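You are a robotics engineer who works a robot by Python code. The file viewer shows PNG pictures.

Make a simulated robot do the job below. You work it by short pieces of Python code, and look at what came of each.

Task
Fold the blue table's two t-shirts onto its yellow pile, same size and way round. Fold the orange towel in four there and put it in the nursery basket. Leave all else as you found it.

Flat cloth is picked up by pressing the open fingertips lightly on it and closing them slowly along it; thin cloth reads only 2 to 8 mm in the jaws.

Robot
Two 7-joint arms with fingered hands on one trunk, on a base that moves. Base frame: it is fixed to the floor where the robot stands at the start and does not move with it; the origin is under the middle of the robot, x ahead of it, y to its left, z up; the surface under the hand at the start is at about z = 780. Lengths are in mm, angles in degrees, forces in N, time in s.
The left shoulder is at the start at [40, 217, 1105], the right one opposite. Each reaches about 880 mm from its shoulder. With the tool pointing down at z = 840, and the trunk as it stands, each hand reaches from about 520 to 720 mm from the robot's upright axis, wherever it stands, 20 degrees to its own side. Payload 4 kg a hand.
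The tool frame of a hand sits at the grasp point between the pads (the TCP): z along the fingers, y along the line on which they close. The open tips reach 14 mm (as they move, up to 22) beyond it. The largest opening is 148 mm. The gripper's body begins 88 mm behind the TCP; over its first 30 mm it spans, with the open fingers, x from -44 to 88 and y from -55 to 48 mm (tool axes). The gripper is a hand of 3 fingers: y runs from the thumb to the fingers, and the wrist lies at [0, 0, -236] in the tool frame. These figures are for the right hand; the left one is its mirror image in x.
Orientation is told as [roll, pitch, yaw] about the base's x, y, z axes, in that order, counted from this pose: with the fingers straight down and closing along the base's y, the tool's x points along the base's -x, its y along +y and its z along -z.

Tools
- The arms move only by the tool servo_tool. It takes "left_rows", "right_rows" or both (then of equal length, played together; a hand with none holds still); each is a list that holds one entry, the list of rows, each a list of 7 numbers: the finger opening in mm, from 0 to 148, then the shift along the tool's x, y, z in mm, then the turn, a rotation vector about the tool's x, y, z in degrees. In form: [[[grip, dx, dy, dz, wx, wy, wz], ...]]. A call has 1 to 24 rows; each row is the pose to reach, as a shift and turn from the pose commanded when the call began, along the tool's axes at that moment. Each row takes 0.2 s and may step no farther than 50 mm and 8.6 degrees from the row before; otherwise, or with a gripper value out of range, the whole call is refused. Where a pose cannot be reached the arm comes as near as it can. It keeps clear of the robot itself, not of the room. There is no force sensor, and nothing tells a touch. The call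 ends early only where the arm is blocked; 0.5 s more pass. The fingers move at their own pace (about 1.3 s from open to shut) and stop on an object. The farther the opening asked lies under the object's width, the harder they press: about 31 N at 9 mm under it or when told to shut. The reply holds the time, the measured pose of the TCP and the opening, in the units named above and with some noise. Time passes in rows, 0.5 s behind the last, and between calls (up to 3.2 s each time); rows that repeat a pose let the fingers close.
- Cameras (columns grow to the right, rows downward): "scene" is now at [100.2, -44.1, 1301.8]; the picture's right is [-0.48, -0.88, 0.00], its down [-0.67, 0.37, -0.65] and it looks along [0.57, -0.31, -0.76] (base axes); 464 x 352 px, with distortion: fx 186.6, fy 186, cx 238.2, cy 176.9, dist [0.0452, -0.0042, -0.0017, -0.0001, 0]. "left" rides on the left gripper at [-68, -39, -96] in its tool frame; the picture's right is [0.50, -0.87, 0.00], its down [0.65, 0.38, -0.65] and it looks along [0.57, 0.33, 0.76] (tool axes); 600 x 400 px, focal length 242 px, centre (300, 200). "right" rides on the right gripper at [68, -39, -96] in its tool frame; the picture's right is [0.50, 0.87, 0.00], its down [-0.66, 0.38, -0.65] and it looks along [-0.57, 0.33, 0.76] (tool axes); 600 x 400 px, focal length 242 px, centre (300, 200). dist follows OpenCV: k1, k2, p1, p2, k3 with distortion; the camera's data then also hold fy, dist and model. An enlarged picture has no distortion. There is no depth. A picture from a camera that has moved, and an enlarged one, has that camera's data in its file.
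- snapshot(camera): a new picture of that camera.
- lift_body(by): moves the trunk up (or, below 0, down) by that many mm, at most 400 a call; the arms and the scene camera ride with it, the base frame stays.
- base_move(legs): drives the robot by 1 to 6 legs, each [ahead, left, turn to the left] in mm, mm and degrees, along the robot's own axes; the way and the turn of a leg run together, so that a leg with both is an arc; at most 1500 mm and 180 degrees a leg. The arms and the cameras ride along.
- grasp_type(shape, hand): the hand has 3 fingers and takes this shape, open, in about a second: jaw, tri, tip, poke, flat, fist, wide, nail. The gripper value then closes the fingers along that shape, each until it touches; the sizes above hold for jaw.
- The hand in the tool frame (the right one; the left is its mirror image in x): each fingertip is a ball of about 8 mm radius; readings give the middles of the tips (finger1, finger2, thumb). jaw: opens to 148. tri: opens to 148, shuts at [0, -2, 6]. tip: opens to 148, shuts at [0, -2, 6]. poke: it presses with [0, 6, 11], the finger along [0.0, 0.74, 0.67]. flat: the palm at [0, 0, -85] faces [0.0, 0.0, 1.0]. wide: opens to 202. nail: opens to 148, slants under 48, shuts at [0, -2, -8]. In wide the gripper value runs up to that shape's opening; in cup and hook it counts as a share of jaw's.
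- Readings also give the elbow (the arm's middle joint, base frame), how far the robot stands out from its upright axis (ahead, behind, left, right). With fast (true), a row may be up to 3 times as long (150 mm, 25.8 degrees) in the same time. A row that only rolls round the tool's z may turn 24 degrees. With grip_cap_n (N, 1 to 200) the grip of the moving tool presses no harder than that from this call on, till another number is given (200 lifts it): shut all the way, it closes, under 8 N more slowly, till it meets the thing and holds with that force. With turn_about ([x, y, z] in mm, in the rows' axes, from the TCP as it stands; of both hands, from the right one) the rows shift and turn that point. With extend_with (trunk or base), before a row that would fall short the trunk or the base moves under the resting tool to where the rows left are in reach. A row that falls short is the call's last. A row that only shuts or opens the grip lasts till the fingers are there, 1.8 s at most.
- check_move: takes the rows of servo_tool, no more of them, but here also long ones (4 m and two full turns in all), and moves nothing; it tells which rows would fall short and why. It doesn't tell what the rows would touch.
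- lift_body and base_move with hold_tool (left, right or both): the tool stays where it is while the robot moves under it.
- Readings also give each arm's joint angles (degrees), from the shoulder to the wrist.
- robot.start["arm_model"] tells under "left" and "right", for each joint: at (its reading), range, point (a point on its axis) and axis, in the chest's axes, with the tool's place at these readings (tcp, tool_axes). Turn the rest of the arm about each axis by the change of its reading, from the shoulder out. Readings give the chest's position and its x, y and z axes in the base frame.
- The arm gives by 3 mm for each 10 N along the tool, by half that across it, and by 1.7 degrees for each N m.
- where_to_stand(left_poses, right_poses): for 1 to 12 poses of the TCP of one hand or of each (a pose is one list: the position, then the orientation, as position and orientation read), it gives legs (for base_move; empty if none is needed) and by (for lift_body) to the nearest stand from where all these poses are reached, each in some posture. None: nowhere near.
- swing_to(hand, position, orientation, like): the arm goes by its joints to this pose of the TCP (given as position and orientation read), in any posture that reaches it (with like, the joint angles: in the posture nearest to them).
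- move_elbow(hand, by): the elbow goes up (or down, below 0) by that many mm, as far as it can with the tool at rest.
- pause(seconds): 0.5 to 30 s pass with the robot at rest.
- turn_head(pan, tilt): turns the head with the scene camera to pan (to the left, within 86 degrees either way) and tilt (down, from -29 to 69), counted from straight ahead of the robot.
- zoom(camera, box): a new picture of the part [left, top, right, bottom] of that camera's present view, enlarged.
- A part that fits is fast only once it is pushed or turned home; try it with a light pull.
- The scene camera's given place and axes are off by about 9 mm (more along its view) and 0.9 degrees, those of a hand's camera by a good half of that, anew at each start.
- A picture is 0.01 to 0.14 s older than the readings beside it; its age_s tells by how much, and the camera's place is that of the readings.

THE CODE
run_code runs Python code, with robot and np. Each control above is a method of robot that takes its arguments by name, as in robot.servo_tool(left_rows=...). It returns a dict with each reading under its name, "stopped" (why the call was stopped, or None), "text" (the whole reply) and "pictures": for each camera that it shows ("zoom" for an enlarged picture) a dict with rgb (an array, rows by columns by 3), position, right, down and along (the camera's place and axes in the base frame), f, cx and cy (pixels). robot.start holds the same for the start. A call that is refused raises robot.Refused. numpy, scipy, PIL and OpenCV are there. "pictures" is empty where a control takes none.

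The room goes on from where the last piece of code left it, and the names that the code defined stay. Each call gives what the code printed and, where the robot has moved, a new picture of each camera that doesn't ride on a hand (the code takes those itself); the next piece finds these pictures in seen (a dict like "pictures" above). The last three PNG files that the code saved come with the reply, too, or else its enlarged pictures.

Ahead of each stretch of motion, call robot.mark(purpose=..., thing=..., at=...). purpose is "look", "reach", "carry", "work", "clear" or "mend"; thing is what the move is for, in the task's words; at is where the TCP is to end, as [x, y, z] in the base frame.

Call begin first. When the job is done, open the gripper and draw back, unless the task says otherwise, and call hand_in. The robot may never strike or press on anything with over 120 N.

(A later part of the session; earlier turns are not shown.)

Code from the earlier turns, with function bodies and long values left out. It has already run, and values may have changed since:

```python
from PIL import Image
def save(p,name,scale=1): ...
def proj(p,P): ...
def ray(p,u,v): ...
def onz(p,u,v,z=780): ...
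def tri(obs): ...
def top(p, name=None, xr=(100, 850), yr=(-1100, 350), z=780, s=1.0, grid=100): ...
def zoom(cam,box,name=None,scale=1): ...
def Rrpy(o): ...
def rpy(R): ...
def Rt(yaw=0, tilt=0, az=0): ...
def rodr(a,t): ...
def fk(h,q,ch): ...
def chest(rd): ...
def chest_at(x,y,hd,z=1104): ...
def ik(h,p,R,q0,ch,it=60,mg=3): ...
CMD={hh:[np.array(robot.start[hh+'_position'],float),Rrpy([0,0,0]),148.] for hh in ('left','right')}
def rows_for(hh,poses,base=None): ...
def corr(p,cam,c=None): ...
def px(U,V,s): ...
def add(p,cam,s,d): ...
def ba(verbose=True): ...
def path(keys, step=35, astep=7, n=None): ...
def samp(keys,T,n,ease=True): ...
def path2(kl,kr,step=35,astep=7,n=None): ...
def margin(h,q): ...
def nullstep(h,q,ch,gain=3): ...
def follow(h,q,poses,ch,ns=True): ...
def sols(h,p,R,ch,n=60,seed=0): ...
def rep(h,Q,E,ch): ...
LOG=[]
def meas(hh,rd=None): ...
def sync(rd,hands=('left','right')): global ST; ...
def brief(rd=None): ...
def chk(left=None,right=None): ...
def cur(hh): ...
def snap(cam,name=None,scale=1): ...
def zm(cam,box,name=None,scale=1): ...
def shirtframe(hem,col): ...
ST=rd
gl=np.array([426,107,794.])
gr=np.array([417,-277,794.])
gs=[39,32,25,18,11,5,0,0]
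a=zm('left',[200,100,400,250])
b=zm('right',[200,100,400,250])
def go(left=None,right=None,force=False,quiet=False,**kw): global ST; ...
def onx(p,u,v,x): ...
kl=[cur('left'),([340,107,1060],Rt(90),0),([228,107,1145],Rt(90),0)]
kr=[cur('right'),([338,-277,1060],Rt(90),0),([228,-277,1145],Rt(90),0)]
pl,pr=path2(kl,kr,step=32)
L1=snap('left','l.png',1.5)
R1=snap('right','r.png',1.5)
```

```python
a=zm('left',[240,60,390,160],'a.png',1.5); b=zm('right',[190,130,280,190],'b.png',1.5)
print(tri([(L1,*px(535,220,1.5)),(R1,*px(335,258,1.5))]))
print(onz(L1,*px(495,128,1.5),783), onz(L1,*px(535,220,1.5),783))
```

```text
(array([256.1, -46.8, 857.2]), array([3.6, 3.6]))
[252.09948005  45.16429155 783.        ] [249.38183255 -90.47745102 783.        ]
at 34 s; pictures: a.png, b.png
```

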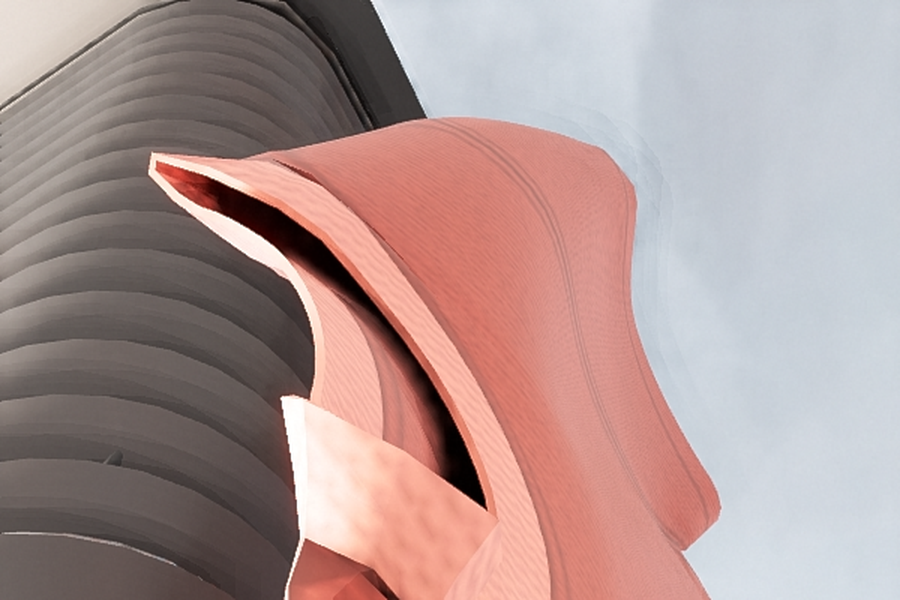

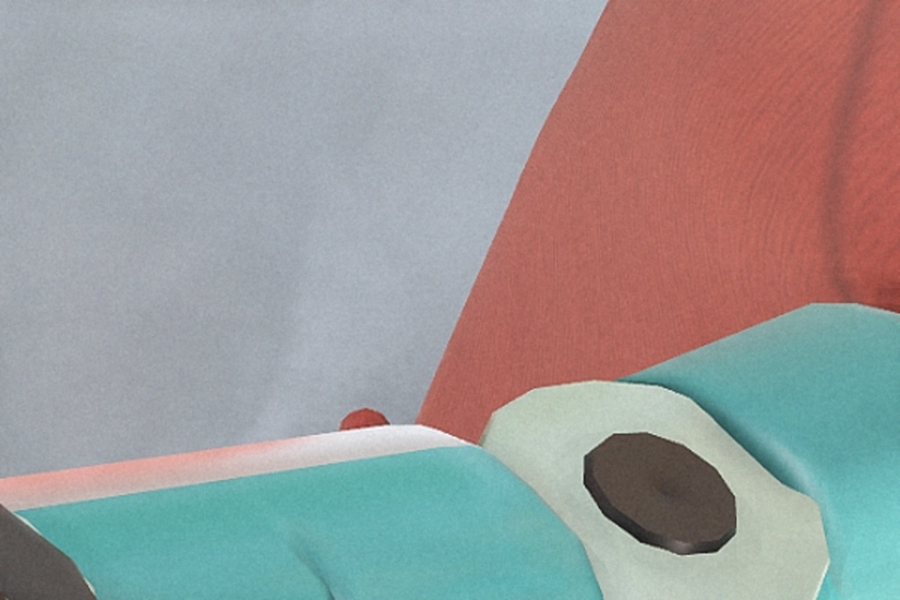

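```python
def K(y): return [([295,y,1105],Rt(90,0),0),([445,y,962],Rt(90,13),0),([565,y,848],Rt(90,23),0),([608,y,808],Rt(90,25),0)]
pl,pr=path2([cur('left')]+K(107),[cur('right')]+K(-277),step=30)
print(len(pl)); ch=chest(ST)
Q,E=follow('right',np.array(ST['right_joint angles']),pr,ch,ns=False); print([fk('right',q,ch)[2][5].round().tolist() for q in Q[-8:]])
go(pl,pr)
L1=snap('left','l.png',1.5); R1=snap('right','r.png',1.5); Sz=zm('scene',[130,90,350,250],'s.png',2);
```

```text
19
[[411.0, -277.0, 1162.0], [425.0, -277.0, 1140.0], [439.0, -277.0, 1119.0], [452.0, -277.0, 1097.0], [466.0, -277.0, 1075.0], [482.0, -277.0, 1054.0], [499.0, -277.0, 1033.0], [508.0, -277.0, 1022.0]]
left [607.7 106.9 807.7] d [-0.3 -0.1 -0.3] ang 0.3 grip 19.9 q [69, 28, -81, 73, -149, 79, 27] elb [287.0, 279.0, 1064.0] tips [[-6.6, 2.6, 0.7], [7.0, 3.1, 1.2], [0.0, -11.5, 1.9]]
right [ 608.  -277.4  807.5] d [ 0.  -0.4 -0.5] ang 0.3 grip 17.4 q [70, 29, -82, 73, -146, 77, 27] elb [285.0, -446.0, 1069.0] tips [[5.8, 4.2, 1.7], [-9.0, 4.6, 1.5], [0.4, -8.1, 2.7]]
t 38.7 base [-71.7, -79.4, 0.1] chest z 1178.3 stopped None
at 41 s; pictures: scene, l.png, r.png, s.png
```

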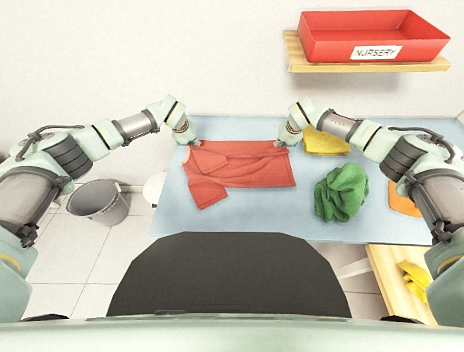

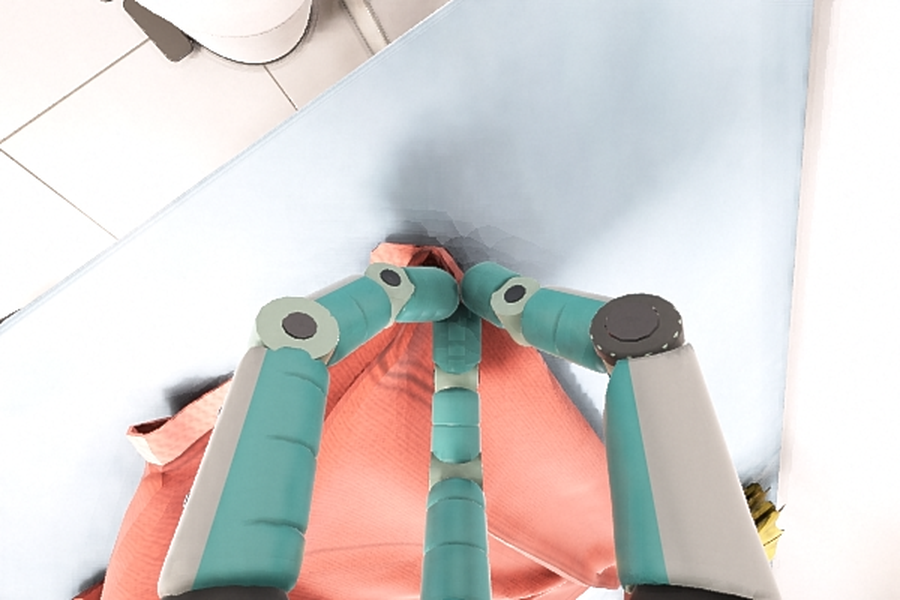

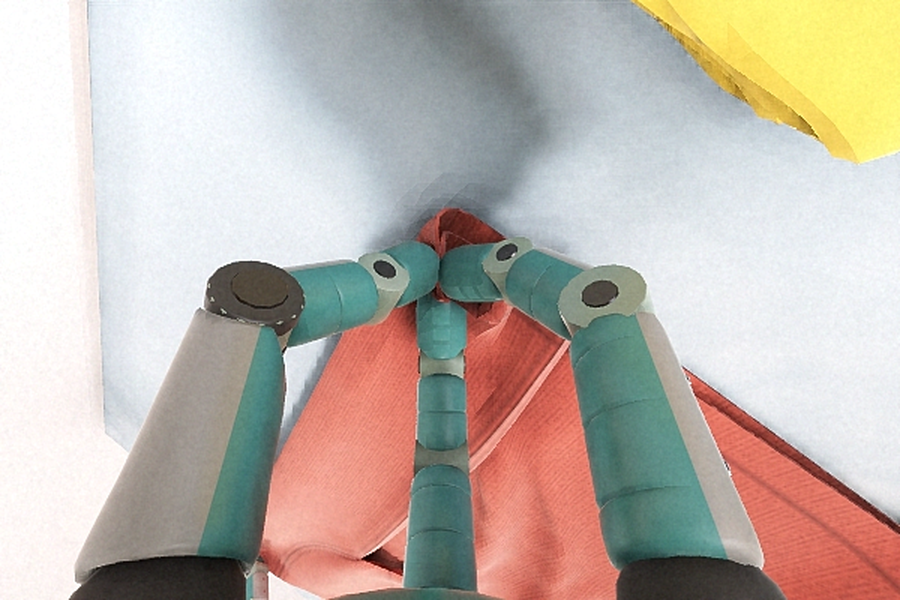

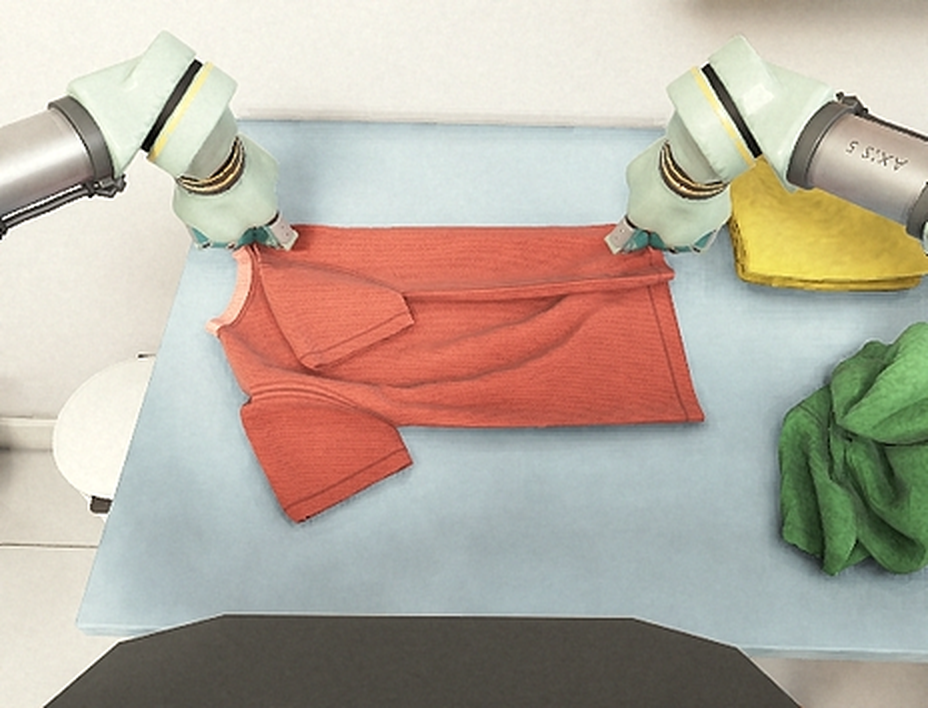

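```python
top(Sz,'t.png',xr=(200,720),yr=(-400,220),z=785,s=2,grid=50);
```

```text
at 41 s; pictures: t.png
```

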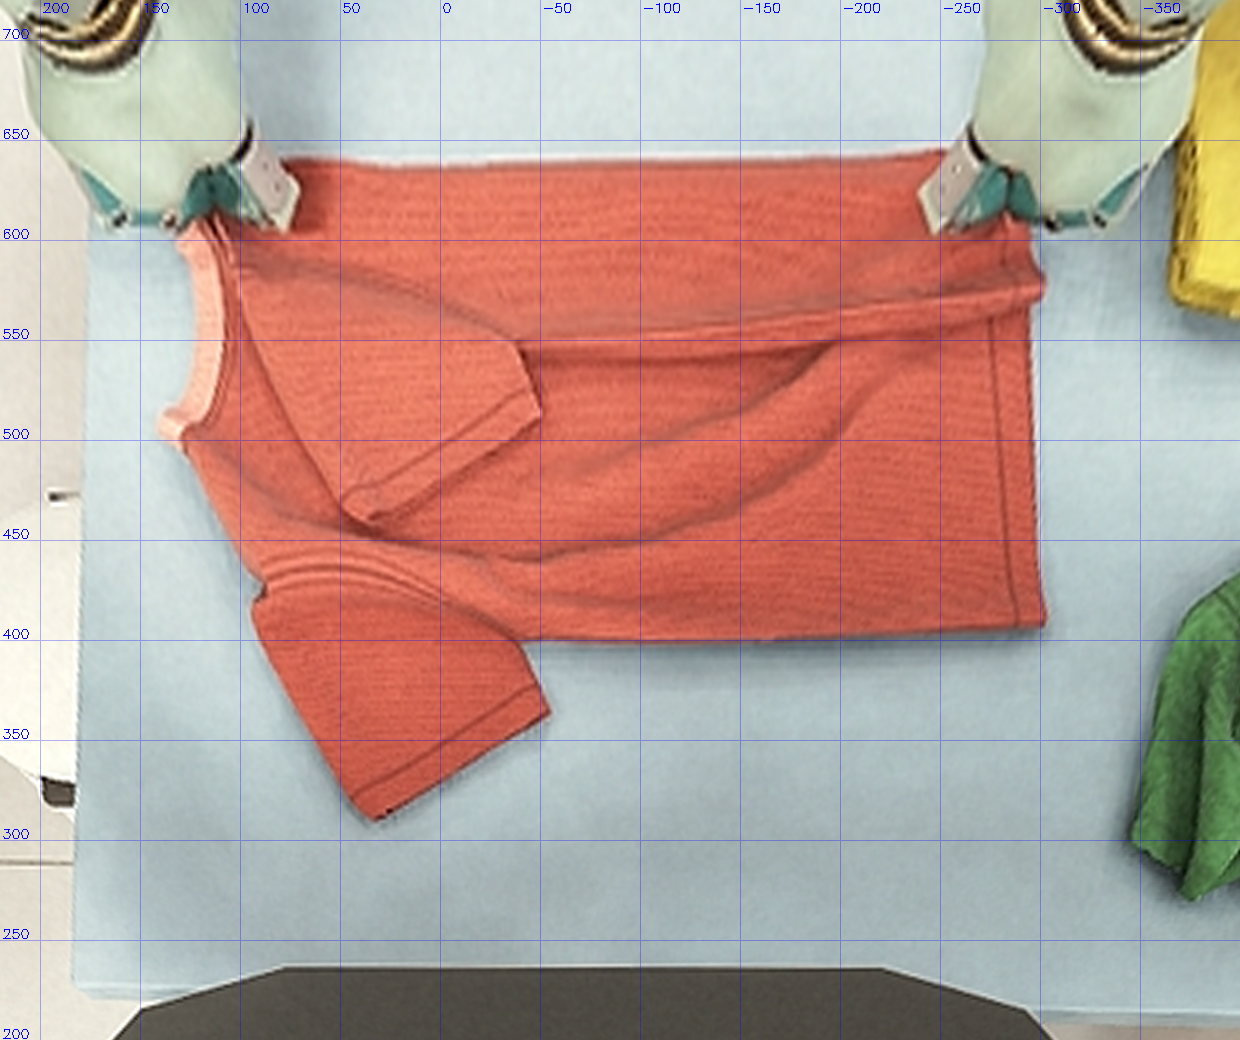

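```python
robot.mark(purpose='clear',thing='red t-shirt',at=[340,40,880])
def rel(y): return [([612,y,807],Rt(90,25),15),([616,y,808],Rt(90,25),32),([619,y,811],Rt(90,25),46),([619,y,818],Rt(90,25),50),([616,y,835],Rt(90,24),50)]
pl=rel(107); pr=rel(-277)
a,b=path2([pl[-1],([560,100,885],Rt(90,18),40),([335,45,880],Rt(90,0),32)],[pr[-1],([570,-280,885],Rt(90,18),40),([415,-290,880],Rt(90,0),32)],step=35)
go(pl+a,pr+b)
L1=snap('left','l.png',1.5); R1=snap('right','r.png',1.5); Sz=zm('scene',[130,90,350,250]);top(Sz,'t.png',xr=(200,720),yr=(-400,220),z=785,s=2,grid=50);
```

```text
left [334.5  44.3 880. ] d [-0.5 -0.7  0. ] ang 0.4 grip 31.3 q [77, 34, -85, 121, -139, 114, 48] elb [280.0, 319.0, 1108.0] tips [[-20.2, 12.1, 6.0], [21.0, 11.6, 6.5], [-0.5, -24.4, 6.1]]
right [ 414.9 -290.6  879.8] d [-0.1 -0.6 -0.2] ang 0.2 grip 31.1 q [80, 43, -87, 105, -132, 107, 28] elb [255.0, -522.0, 1132.0] tips [[20.5, 11.9, 6.1], [-20.0, 12.2, 6.6], [-0.2, -23.7, 6.6]]
t 44.8 base [-71.7, -79.4, 0.1] chest z 1178.3 stopped None
at 45 s; pictures: scene, l.png, r.png, t.png
```

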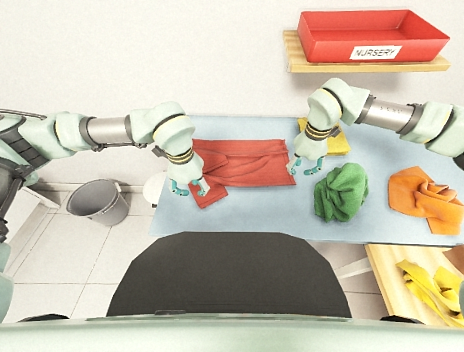

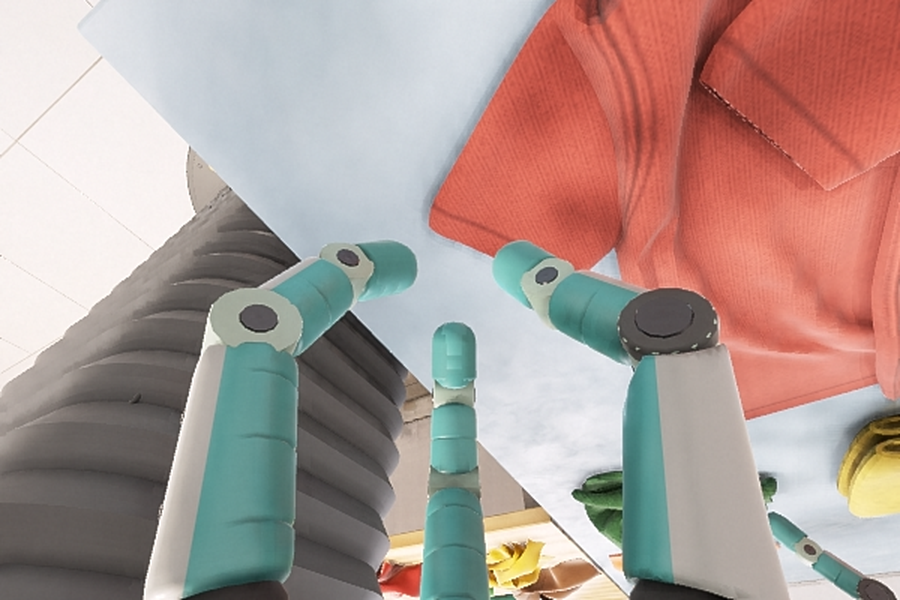

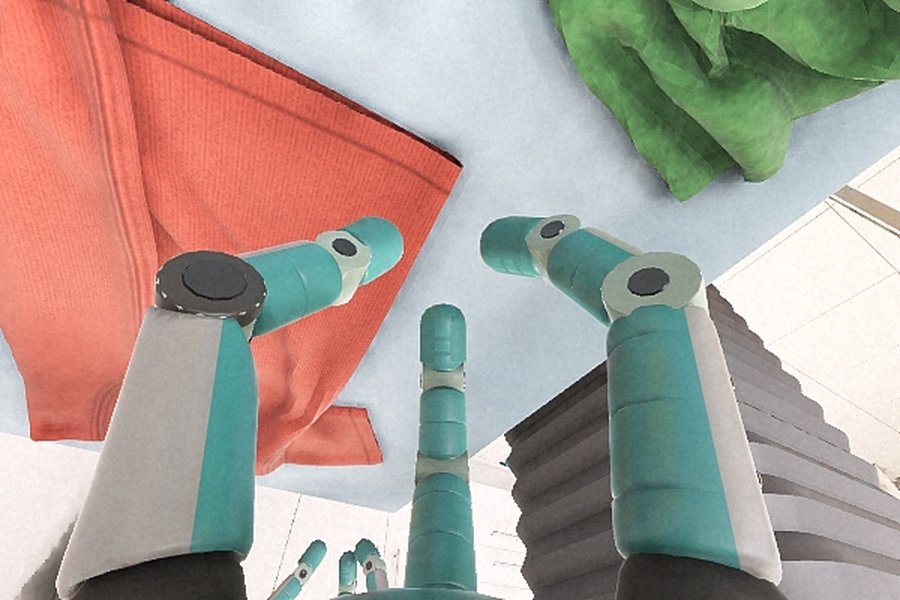

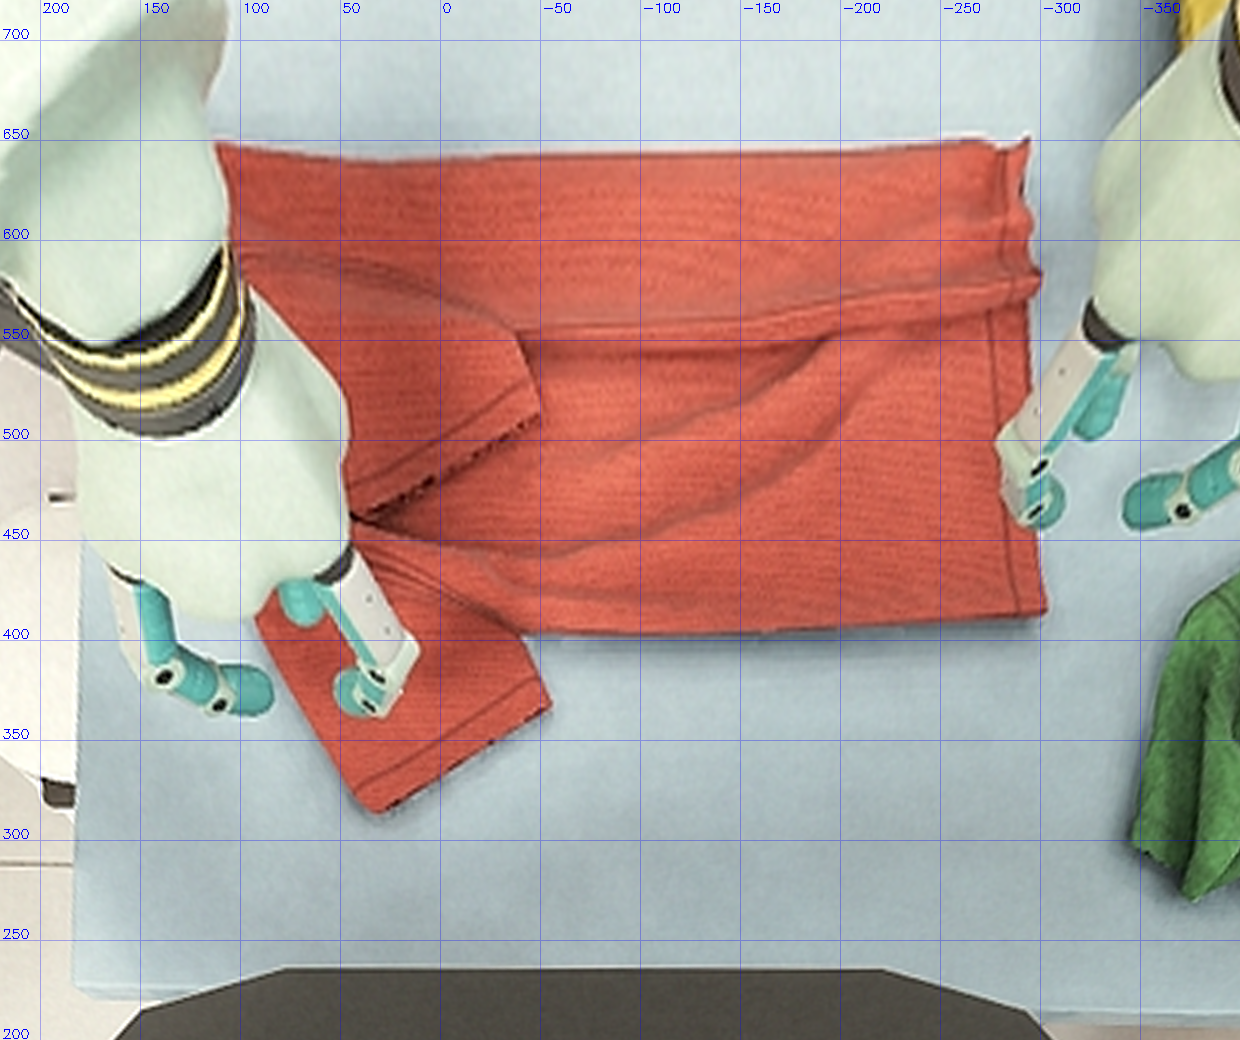

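```python
a=top(L1,None,xr=(250,700),yr=(-100,200),z=784,s=2,grid=50); b=top(R1,None,xr=(250,700),yr=(-400,-100),z=784,s=2,grid=50)
Image.fromarray(np.hstack([a,b])).save('t.png')
zm('scene',[255,130,315,175],'a.png',2); zm('left',[480,200,600,280],'b.png',1.5);
```

```text
at 45 s; pictures: t.png, a.png, b.png
```

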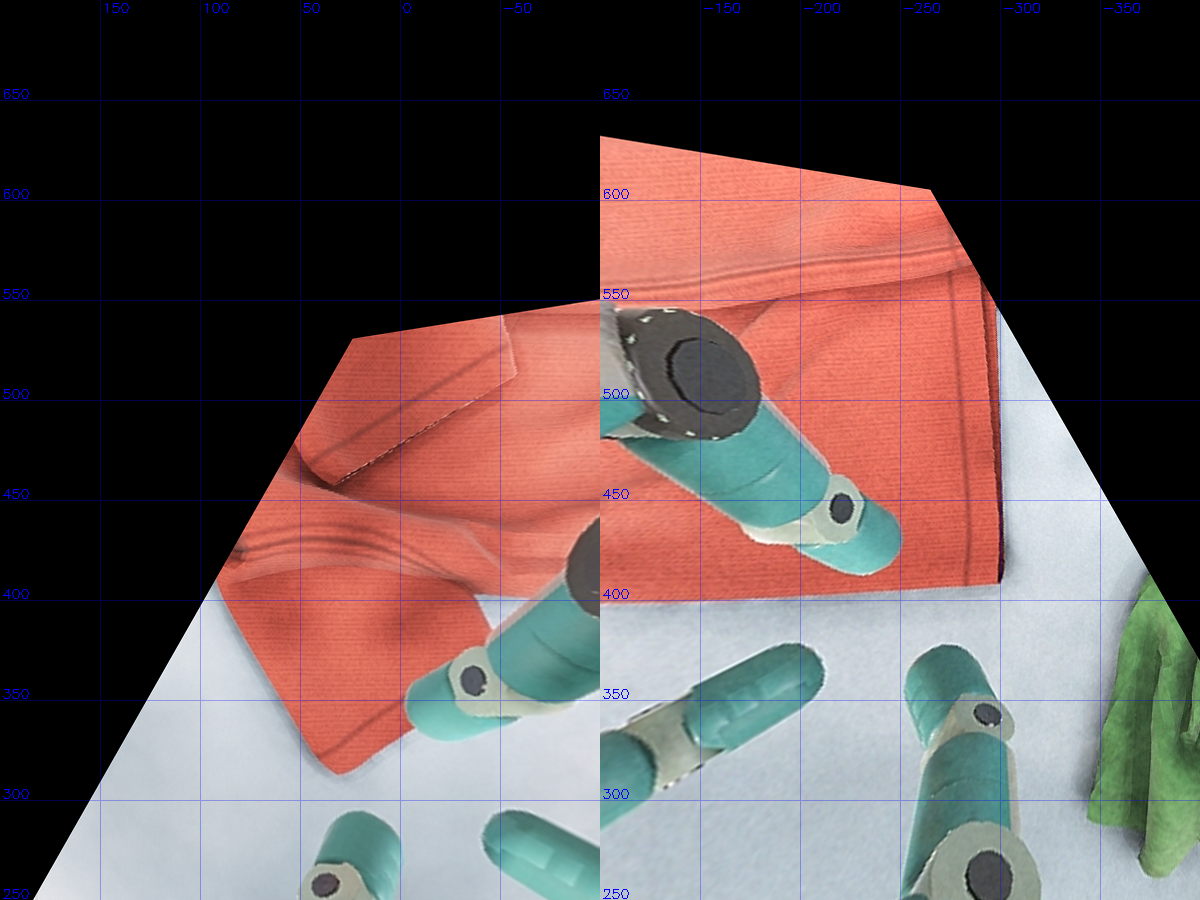

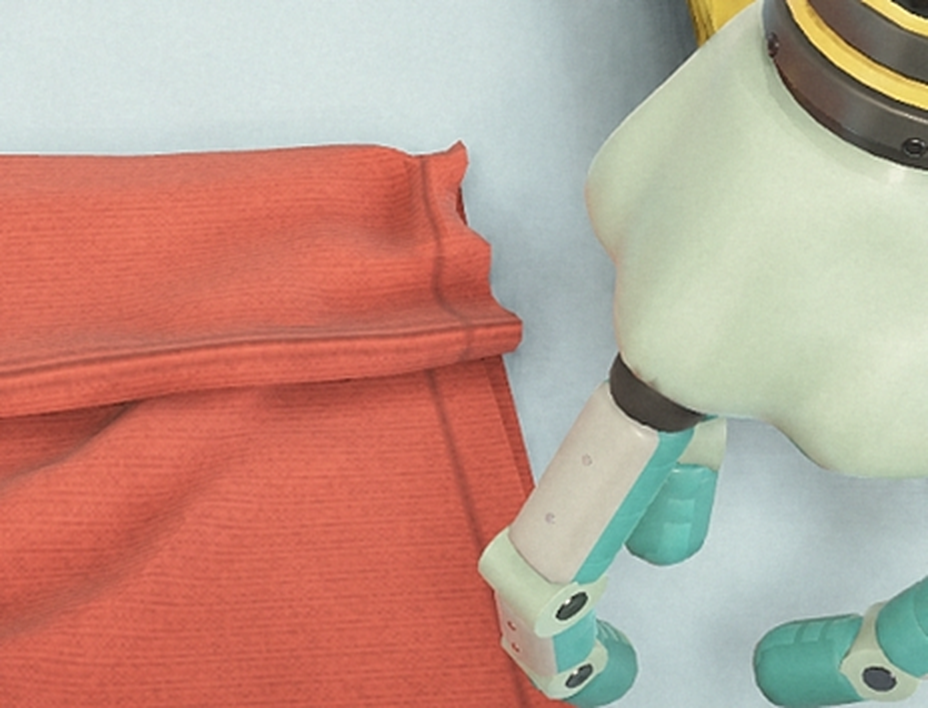

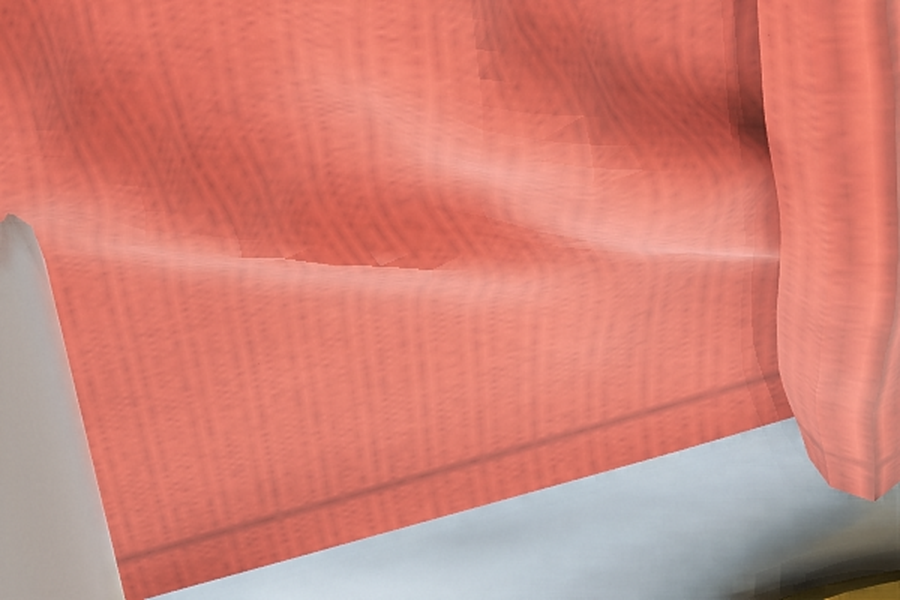

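```python
def down(hh,g,R,op,pre=14,n=None):
    c=cur(hh); g=np.array(g,float)
    ps=path([c,(g+[0,0,pre],R,op)],step=28,n=n)
    return ps+[(g+[0,0,dz],R,op) for dz in (6,1.5,0)]
def shut(g,R,op,st=7):
    gs=list(np.arange(op-st,2,-st))+[0,0]
    return [(np.array(g,float),R,float(x)) for x in gs]
gl=np.array([333,28,794.]); gr=np.array([421,-285,794.])
robot.mark(purpose='reach',thing='red t-shirt',at=gl.tolist())
pl=down('left',gl,Rt(90),32,n=4)+shut(gl,Rt(90),32); pr=down('right',gr,Rt(90),32,n=4)+shut(gr,Rt(90),32)
go(pl,pr)
robot.mark(purpose='work',thing='red t-shirt',at=[570,28,815])
pl,pr=path2([cur('left'),(gl+[-6,0,12],Rt(90),0),(gl+[-26,2,35],Rt(90),0)],[cur('right'),(gr+[-4,0,12],Rt(90),0),(gr+[-14,-2,30],Rt(90),0)],step=13)
go(pl,pr)
L1=snap('left','l.png',1.5); R1=snap('right','r.png',1.5); Sz=zm('scene',[130,90,350,250]);top(Sz,'t.png',xr=(200,720),yr=(-400,220),z=790,s=2,grid=50);
```

```text
left [333.2  27.  794.3] d [ 0.2 -1.   0.3] ang 0.2 grip 19.3 q [68, 31, -90, 115, -146, 107, 50] elb [273.0, 300.0, 1054.0] tips [[-8.0, 3.3, 0.9], [6.9, 2.4, 1.2], [0.1, -10.1, 1.6]]
right [ 420.6 -285.3  794.6] d [-0.4 -0.3  0.6] ang 0.2 grip 19.3 q [71, 40, -89, 98, -136, 98, 30] elb [254.0, -507.0, 1082.0] tips [[8.0, 3.4, 0.7], [-6.9, 2.8, 0.9], [-0.3, -8.7, 2.1]]
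t 49.0 base [-71.7, -79.4, 0.1] chest z 1178.3 stopped None
left [307.4  29.7 828.9] d [ 0.4 -0.3 -0.1] ang 0.2 grip 19.3 q [70, 33, -89, 123, -145, 111, 54] elb [275.0, 308.0, 1071.0] tips [[-8.0, 3.3, 0.9], [6.9, 2.4, 1.2], [0.1, -10.1, 1.6]]
right [ 406.9 -287.1  824.3] d [-0.1 -0.1  0.3] ang 0.2 grip 18.7 q [74, 42, -88, 104, -135, 101, 31] elb [250.0, -518.0, 1099.0] tips [[8.0, 3.4, 0.7], [-7.0, 2.1, 0.9], [-0.3, -8.7, 2.1]]
t 50.8 base [-71.7, -79.4, 0.1] chest z 1178.3 stopped None
at 53 s; pictures: scene, l.png, r.png, t.png
```

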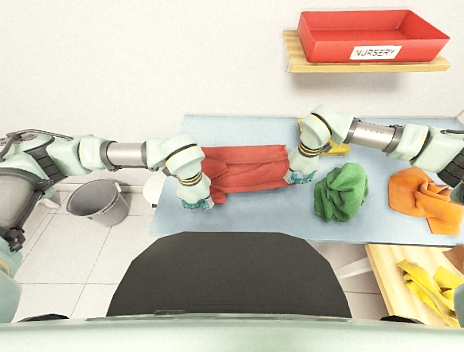

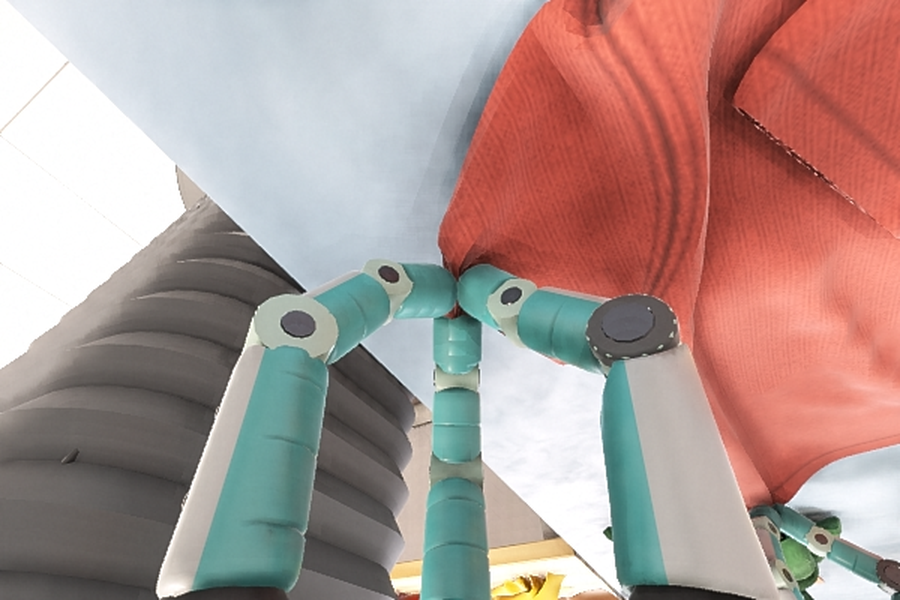

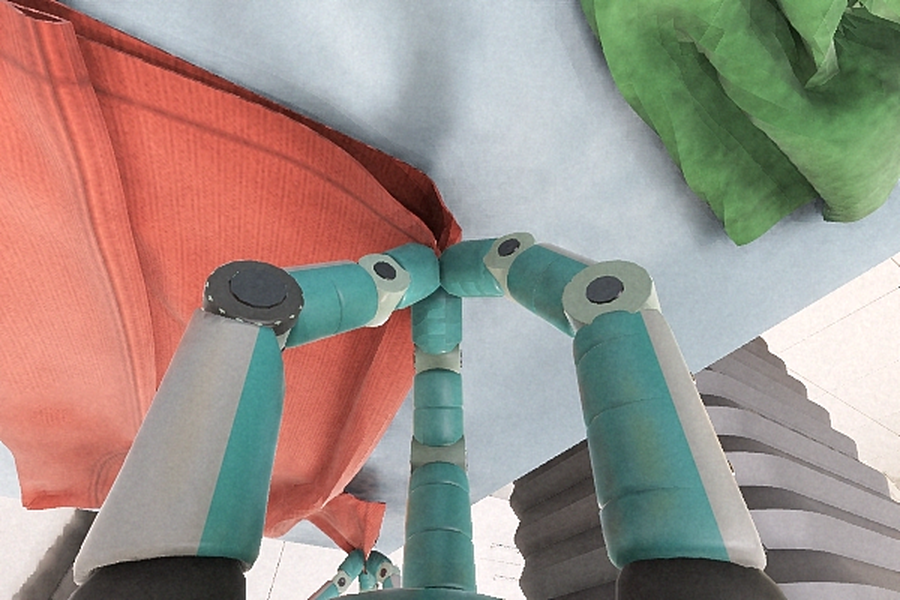

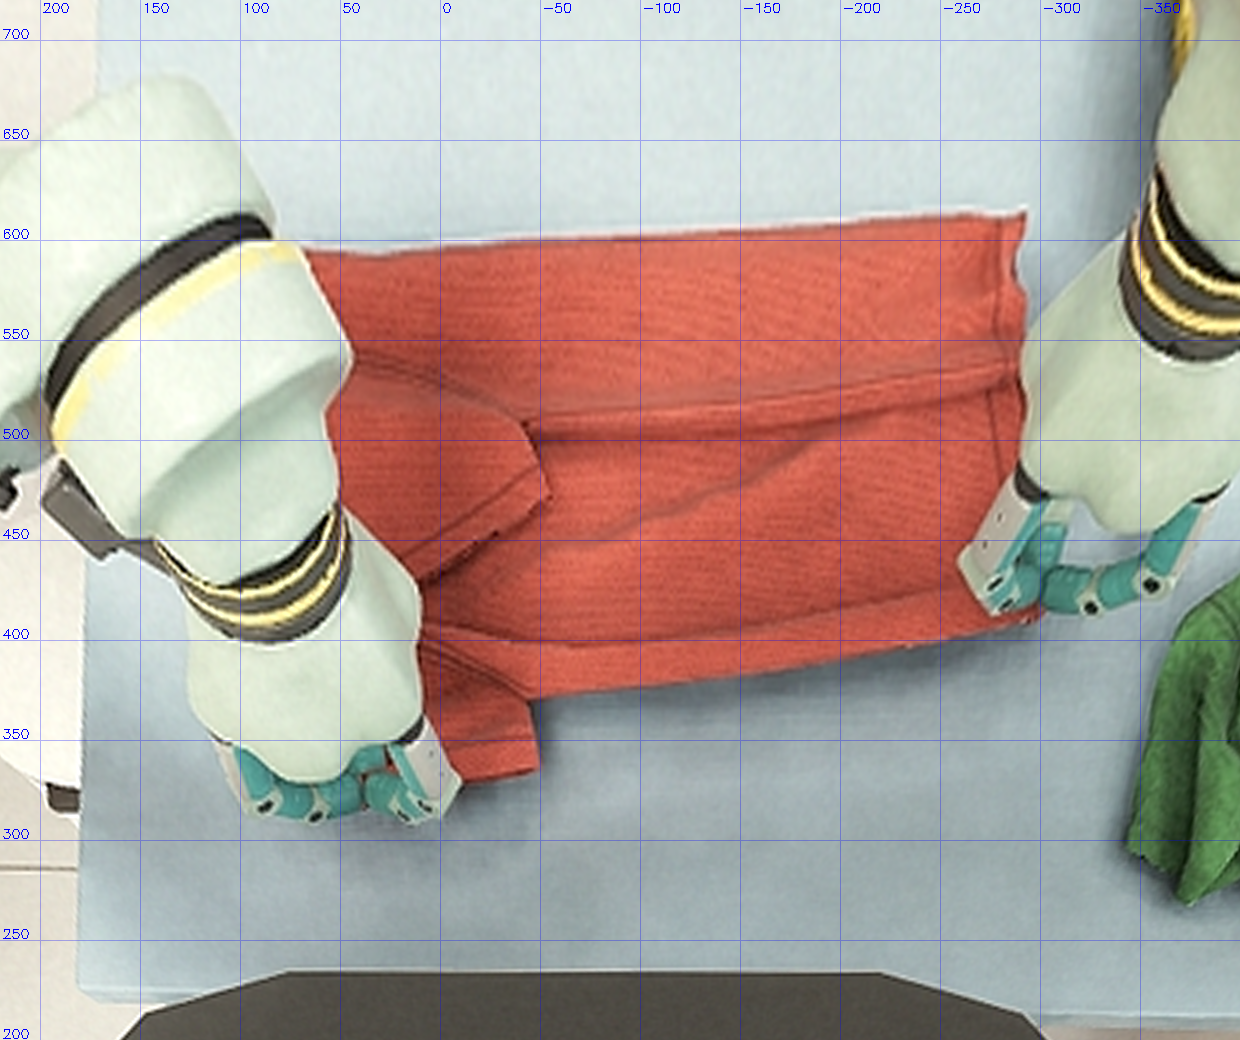

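```python
kl=[cur('left'),([350,33,876],Rt(90),0),([420,37,895],Rt(90,3),0),([490,41,872],Rt(90,7),0),([537,44,820],Rt(90,10),0)]
kr=[cur('right'),([418,-287,833],Rt(90),0),([437,-286,836],Rt(90),0),([456,-285,827],Rt(90),0),([468,-284,810],Rt(90),0)]
pl,pr=path2(kl,kr,step=24); go(pl,pr)
L1=snap('left','l.png',1.5); R1=snap('right','r.png',1.5); Sz=zm('scene',[130,90,350,250]);top(Sz,'t.png',xr=(200,720),yr=(-400,220),z=795,s=2,grid=50);
```

```text
left [537.6  43.5 820.1] d [ 0.6 -0.5  0.1] ang 0.1 grip 17.8 q [74, 23, -85, 77, -141, 95, 26] elb [305.0, 250.0, 1085.0] tips [[-8.0, 2.8, 3.0], [6.9, 2.4, 1.2], [-0.8, -8.7, 1.3]]
right [ 467.6 -283.9  809.9] d [-0.4  0.1 -0.1] ang 0.2 grip 17.6 q [74, 36, -88, 87, -132, 98, 22] elb [273.0, -484.0, 1095.0] tips [[8.0, 3.4, 0.7], [-7.0, 2.1, 0.9], [-0.3, -8.7, 2.1]]
t 59.5 base [-71.7, -79.4, 0.1] chest z 1178.0 stopped None
at 60 s; pictures: scene, l.png, r.png, t.png
```

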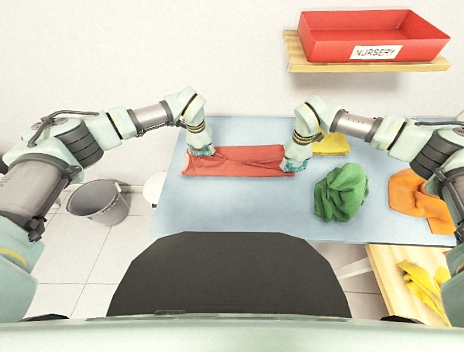

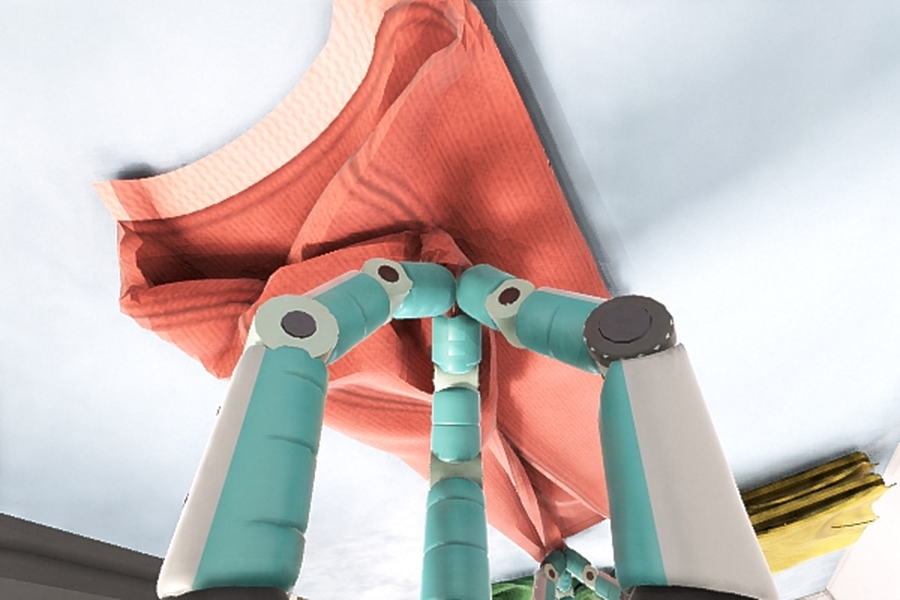

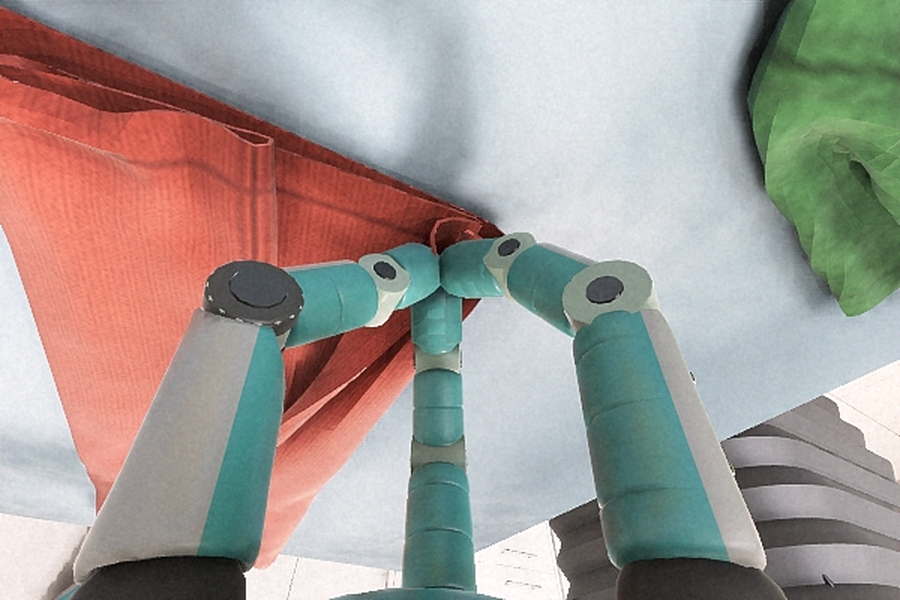

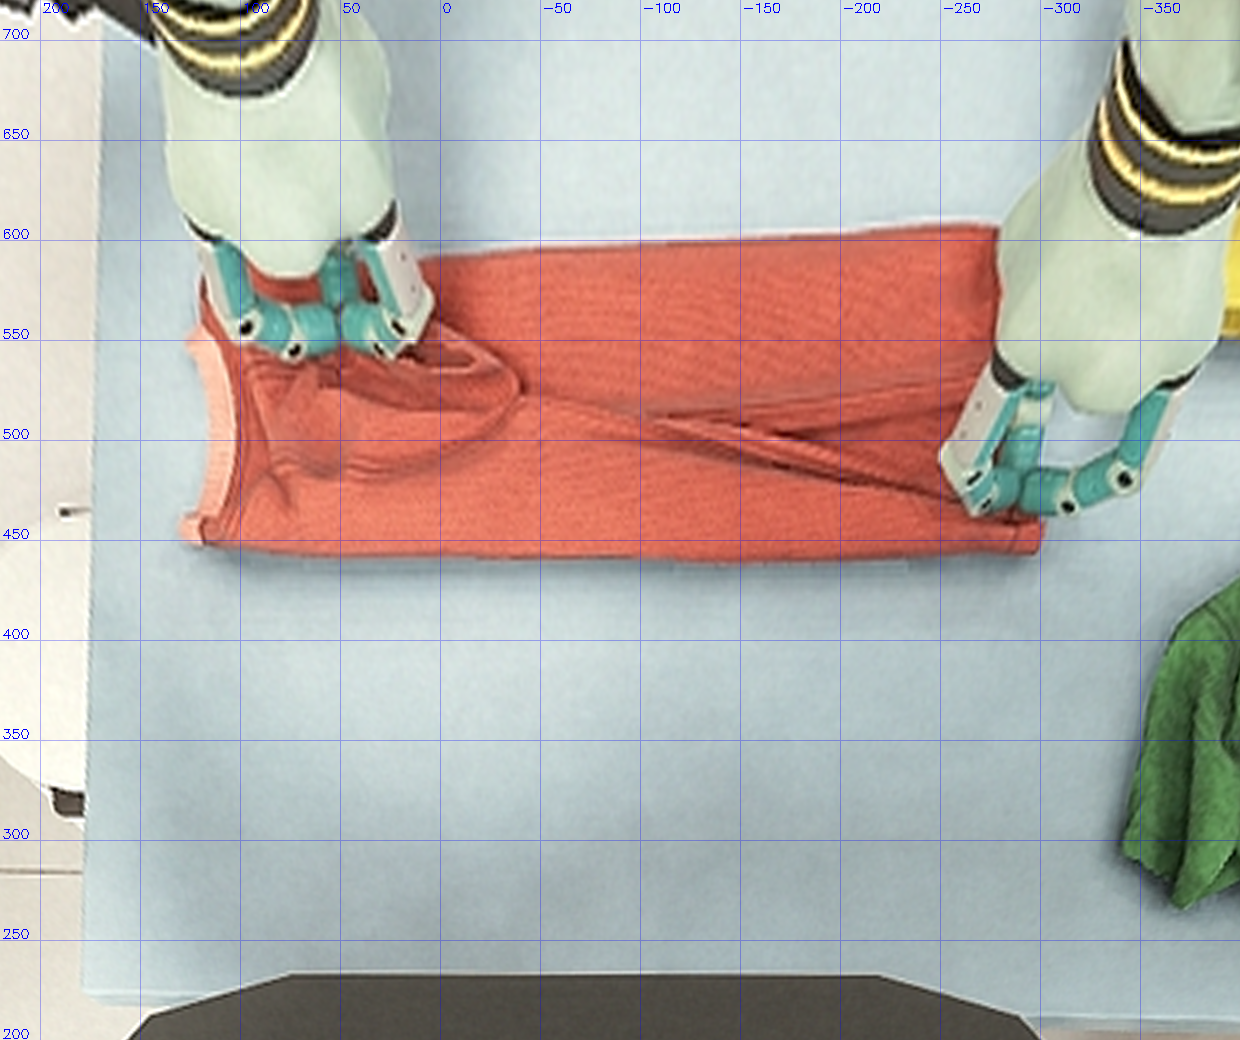

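```python
kl=[cur('left'),([515,43,848],Rt(90,7),0),([478,41,852],Rt(90,4),0),([482,41,824],Rt(90,4),0)]
kr=[cur('right'),([462,-284,815],Rt(90),0),([453,-285,816],Rt(90),0),([454,-285,809],Rt(90),0)]
pl,pr=path2(kl,kr,step=16); go(pl,pr)
L1=snap('left','l.png',1.5); R1=snap('right','r.png',1.5); Sz=zm('scene',[130,90,350,250]);top(Sz,'t.png',xr=(200,720),yr=(-400,220),z=795,s=2,grid=50);
```

```text
left [482.3  41.  823.8] d [ 0.3  0.  -0.2] ang 0.1 grip 17.6 q [75, 26, -87, 86, -139, 101, 30] elb [300.0, 268.0, 1090.0] tips [[-8.0, 2.8, 3.0], [6.9, 2.4, 1.2], [-0.8, -8.7, 1.3]]
right [ 453.8 -285.2  809.1] d [-0.2 -0.2  0.1] ang 0.2 grip 17.6 q [74, 37, -88, 91, -133, 98, 25] elb [267.0, -492.0, 1093.0] tips [[8.0, 3.4, 0.7], [-7.0, 2.1, 0.9], [-0.3, -8.7, 2.1]]
t 62.0 base [-71.7, -79.3, 0.1] chest z 1178.0 stopped None
at 64 s; pictures: scene, l.png, r.png, t.png
```

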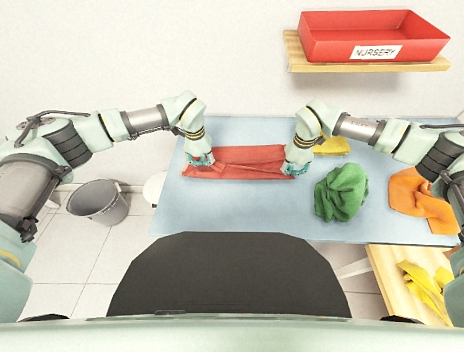

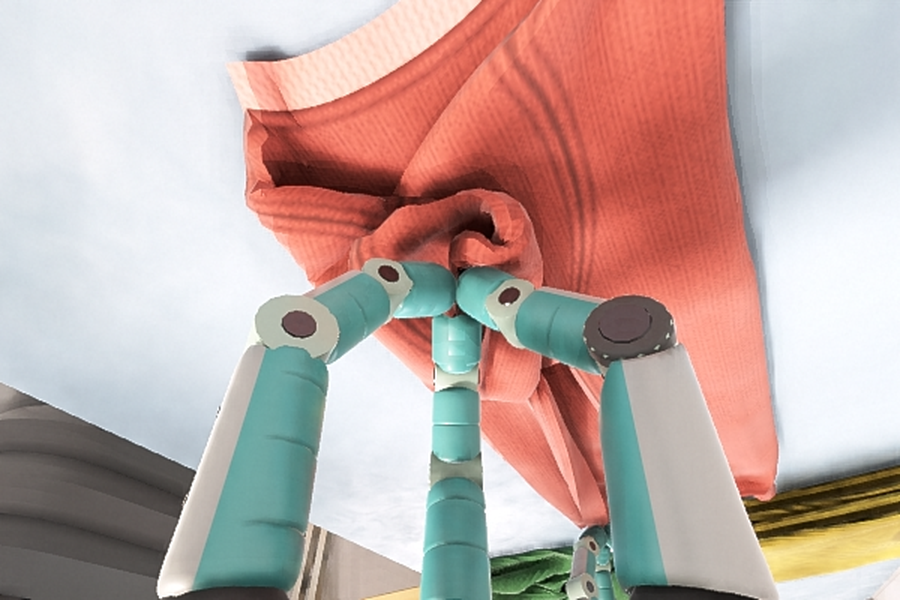

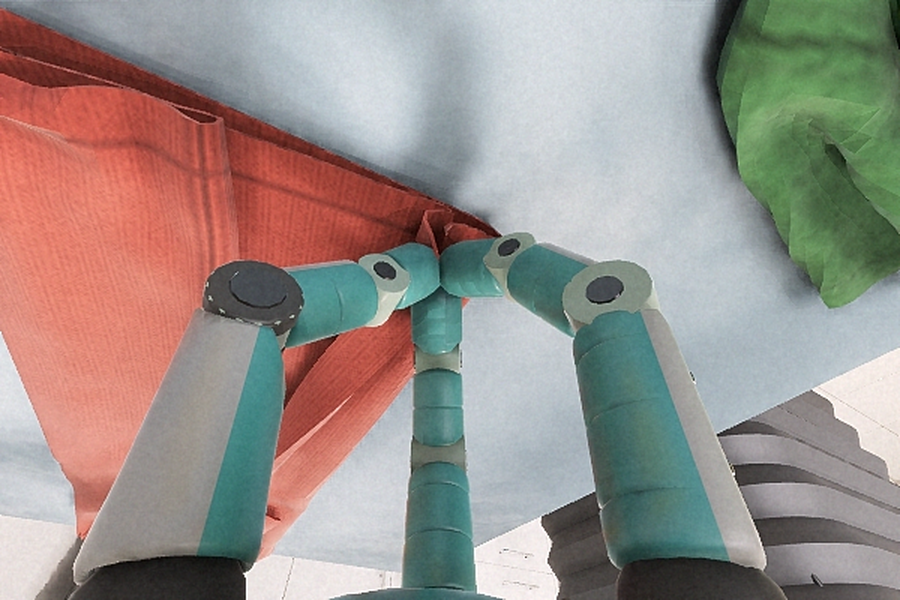

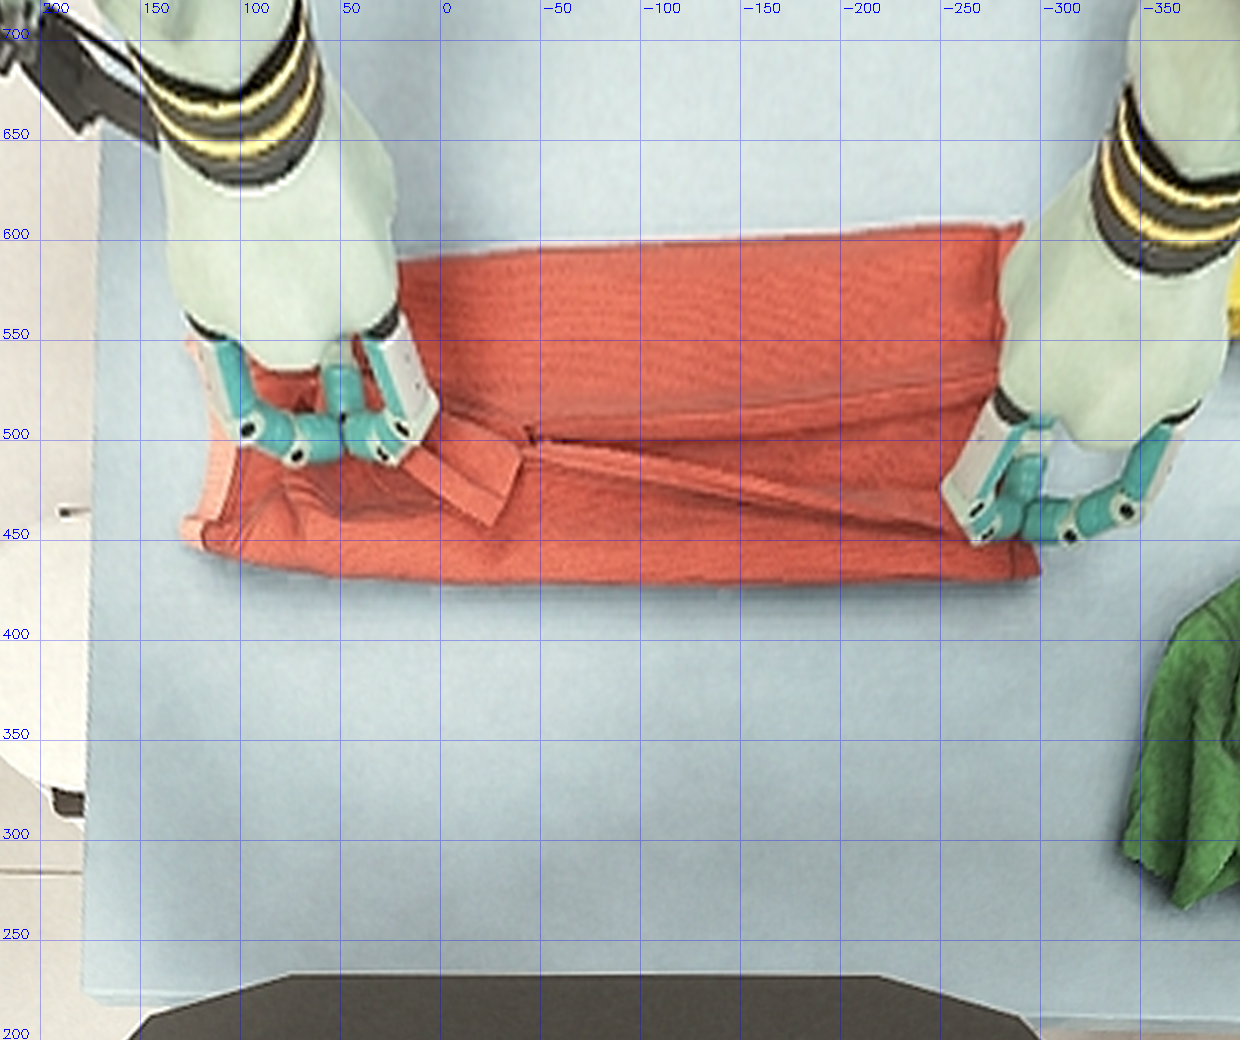

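```python
robot.mark(purpose='mend',thing='red t-shirt',at=[490,42,822])
kl=[cur('left'),([445,42,862],Rt(90,2),0),([385,42,866],Rt(90,0),0),([425,42,868],Rt(90,0),0),([468,42,850],Rt(90,3),0),([490,42,824],Rt(90,4),0)]
kr=[cur('right'),([452,-285,813],Rt(90),0),([447,-285,816],Rt(90),0),([452,-285,816],Rt(90),0),([457,-285,813],Rt(90),0),([459,-285,809],Rt(90),0)]
pl,pr=path2(kl,kr,step=20); go(pl,pr)
L1=snap('left','l.png',1.5); R1=snap('right','r.png',1.5); Sz=zm('scene',[130,90,350,250]);top(Sz,'t.png',xr=(200,720),yr=(-400,220),z=795,s=2,grid=50);
```

```text
left [490.   42.1 823.8] d [ 0.   0.1 -0.2] ang 0.3 grip 17.6 q [74, 25, -86, 84, -139, 101, 28] elb [301.0, 264.0, 1088.0] tips [[-8.0, 2.8, 3.0], [6.9, 2.4, 1.2], [-0.8, -8.7, 1.3]]
right [ 458.5 -285.1  809.5] d [-0.5 -0.1  0.5] ang 0.2 grip 17.6 q [74, 37, -89, 90, -133, 98, 24] elb [269.0, -490.0, 1094.0] tips [[8.0, 3.4, 0.7], [-7.0, 2.1, 0.9], [-0.3, -8.7, 2.1]]
t 67.6 base [-71.7, -79.3, 0.1] chest z 1177.7 stopped None
at 68 s; pictures: scene, l.png, r.png, t.png
```

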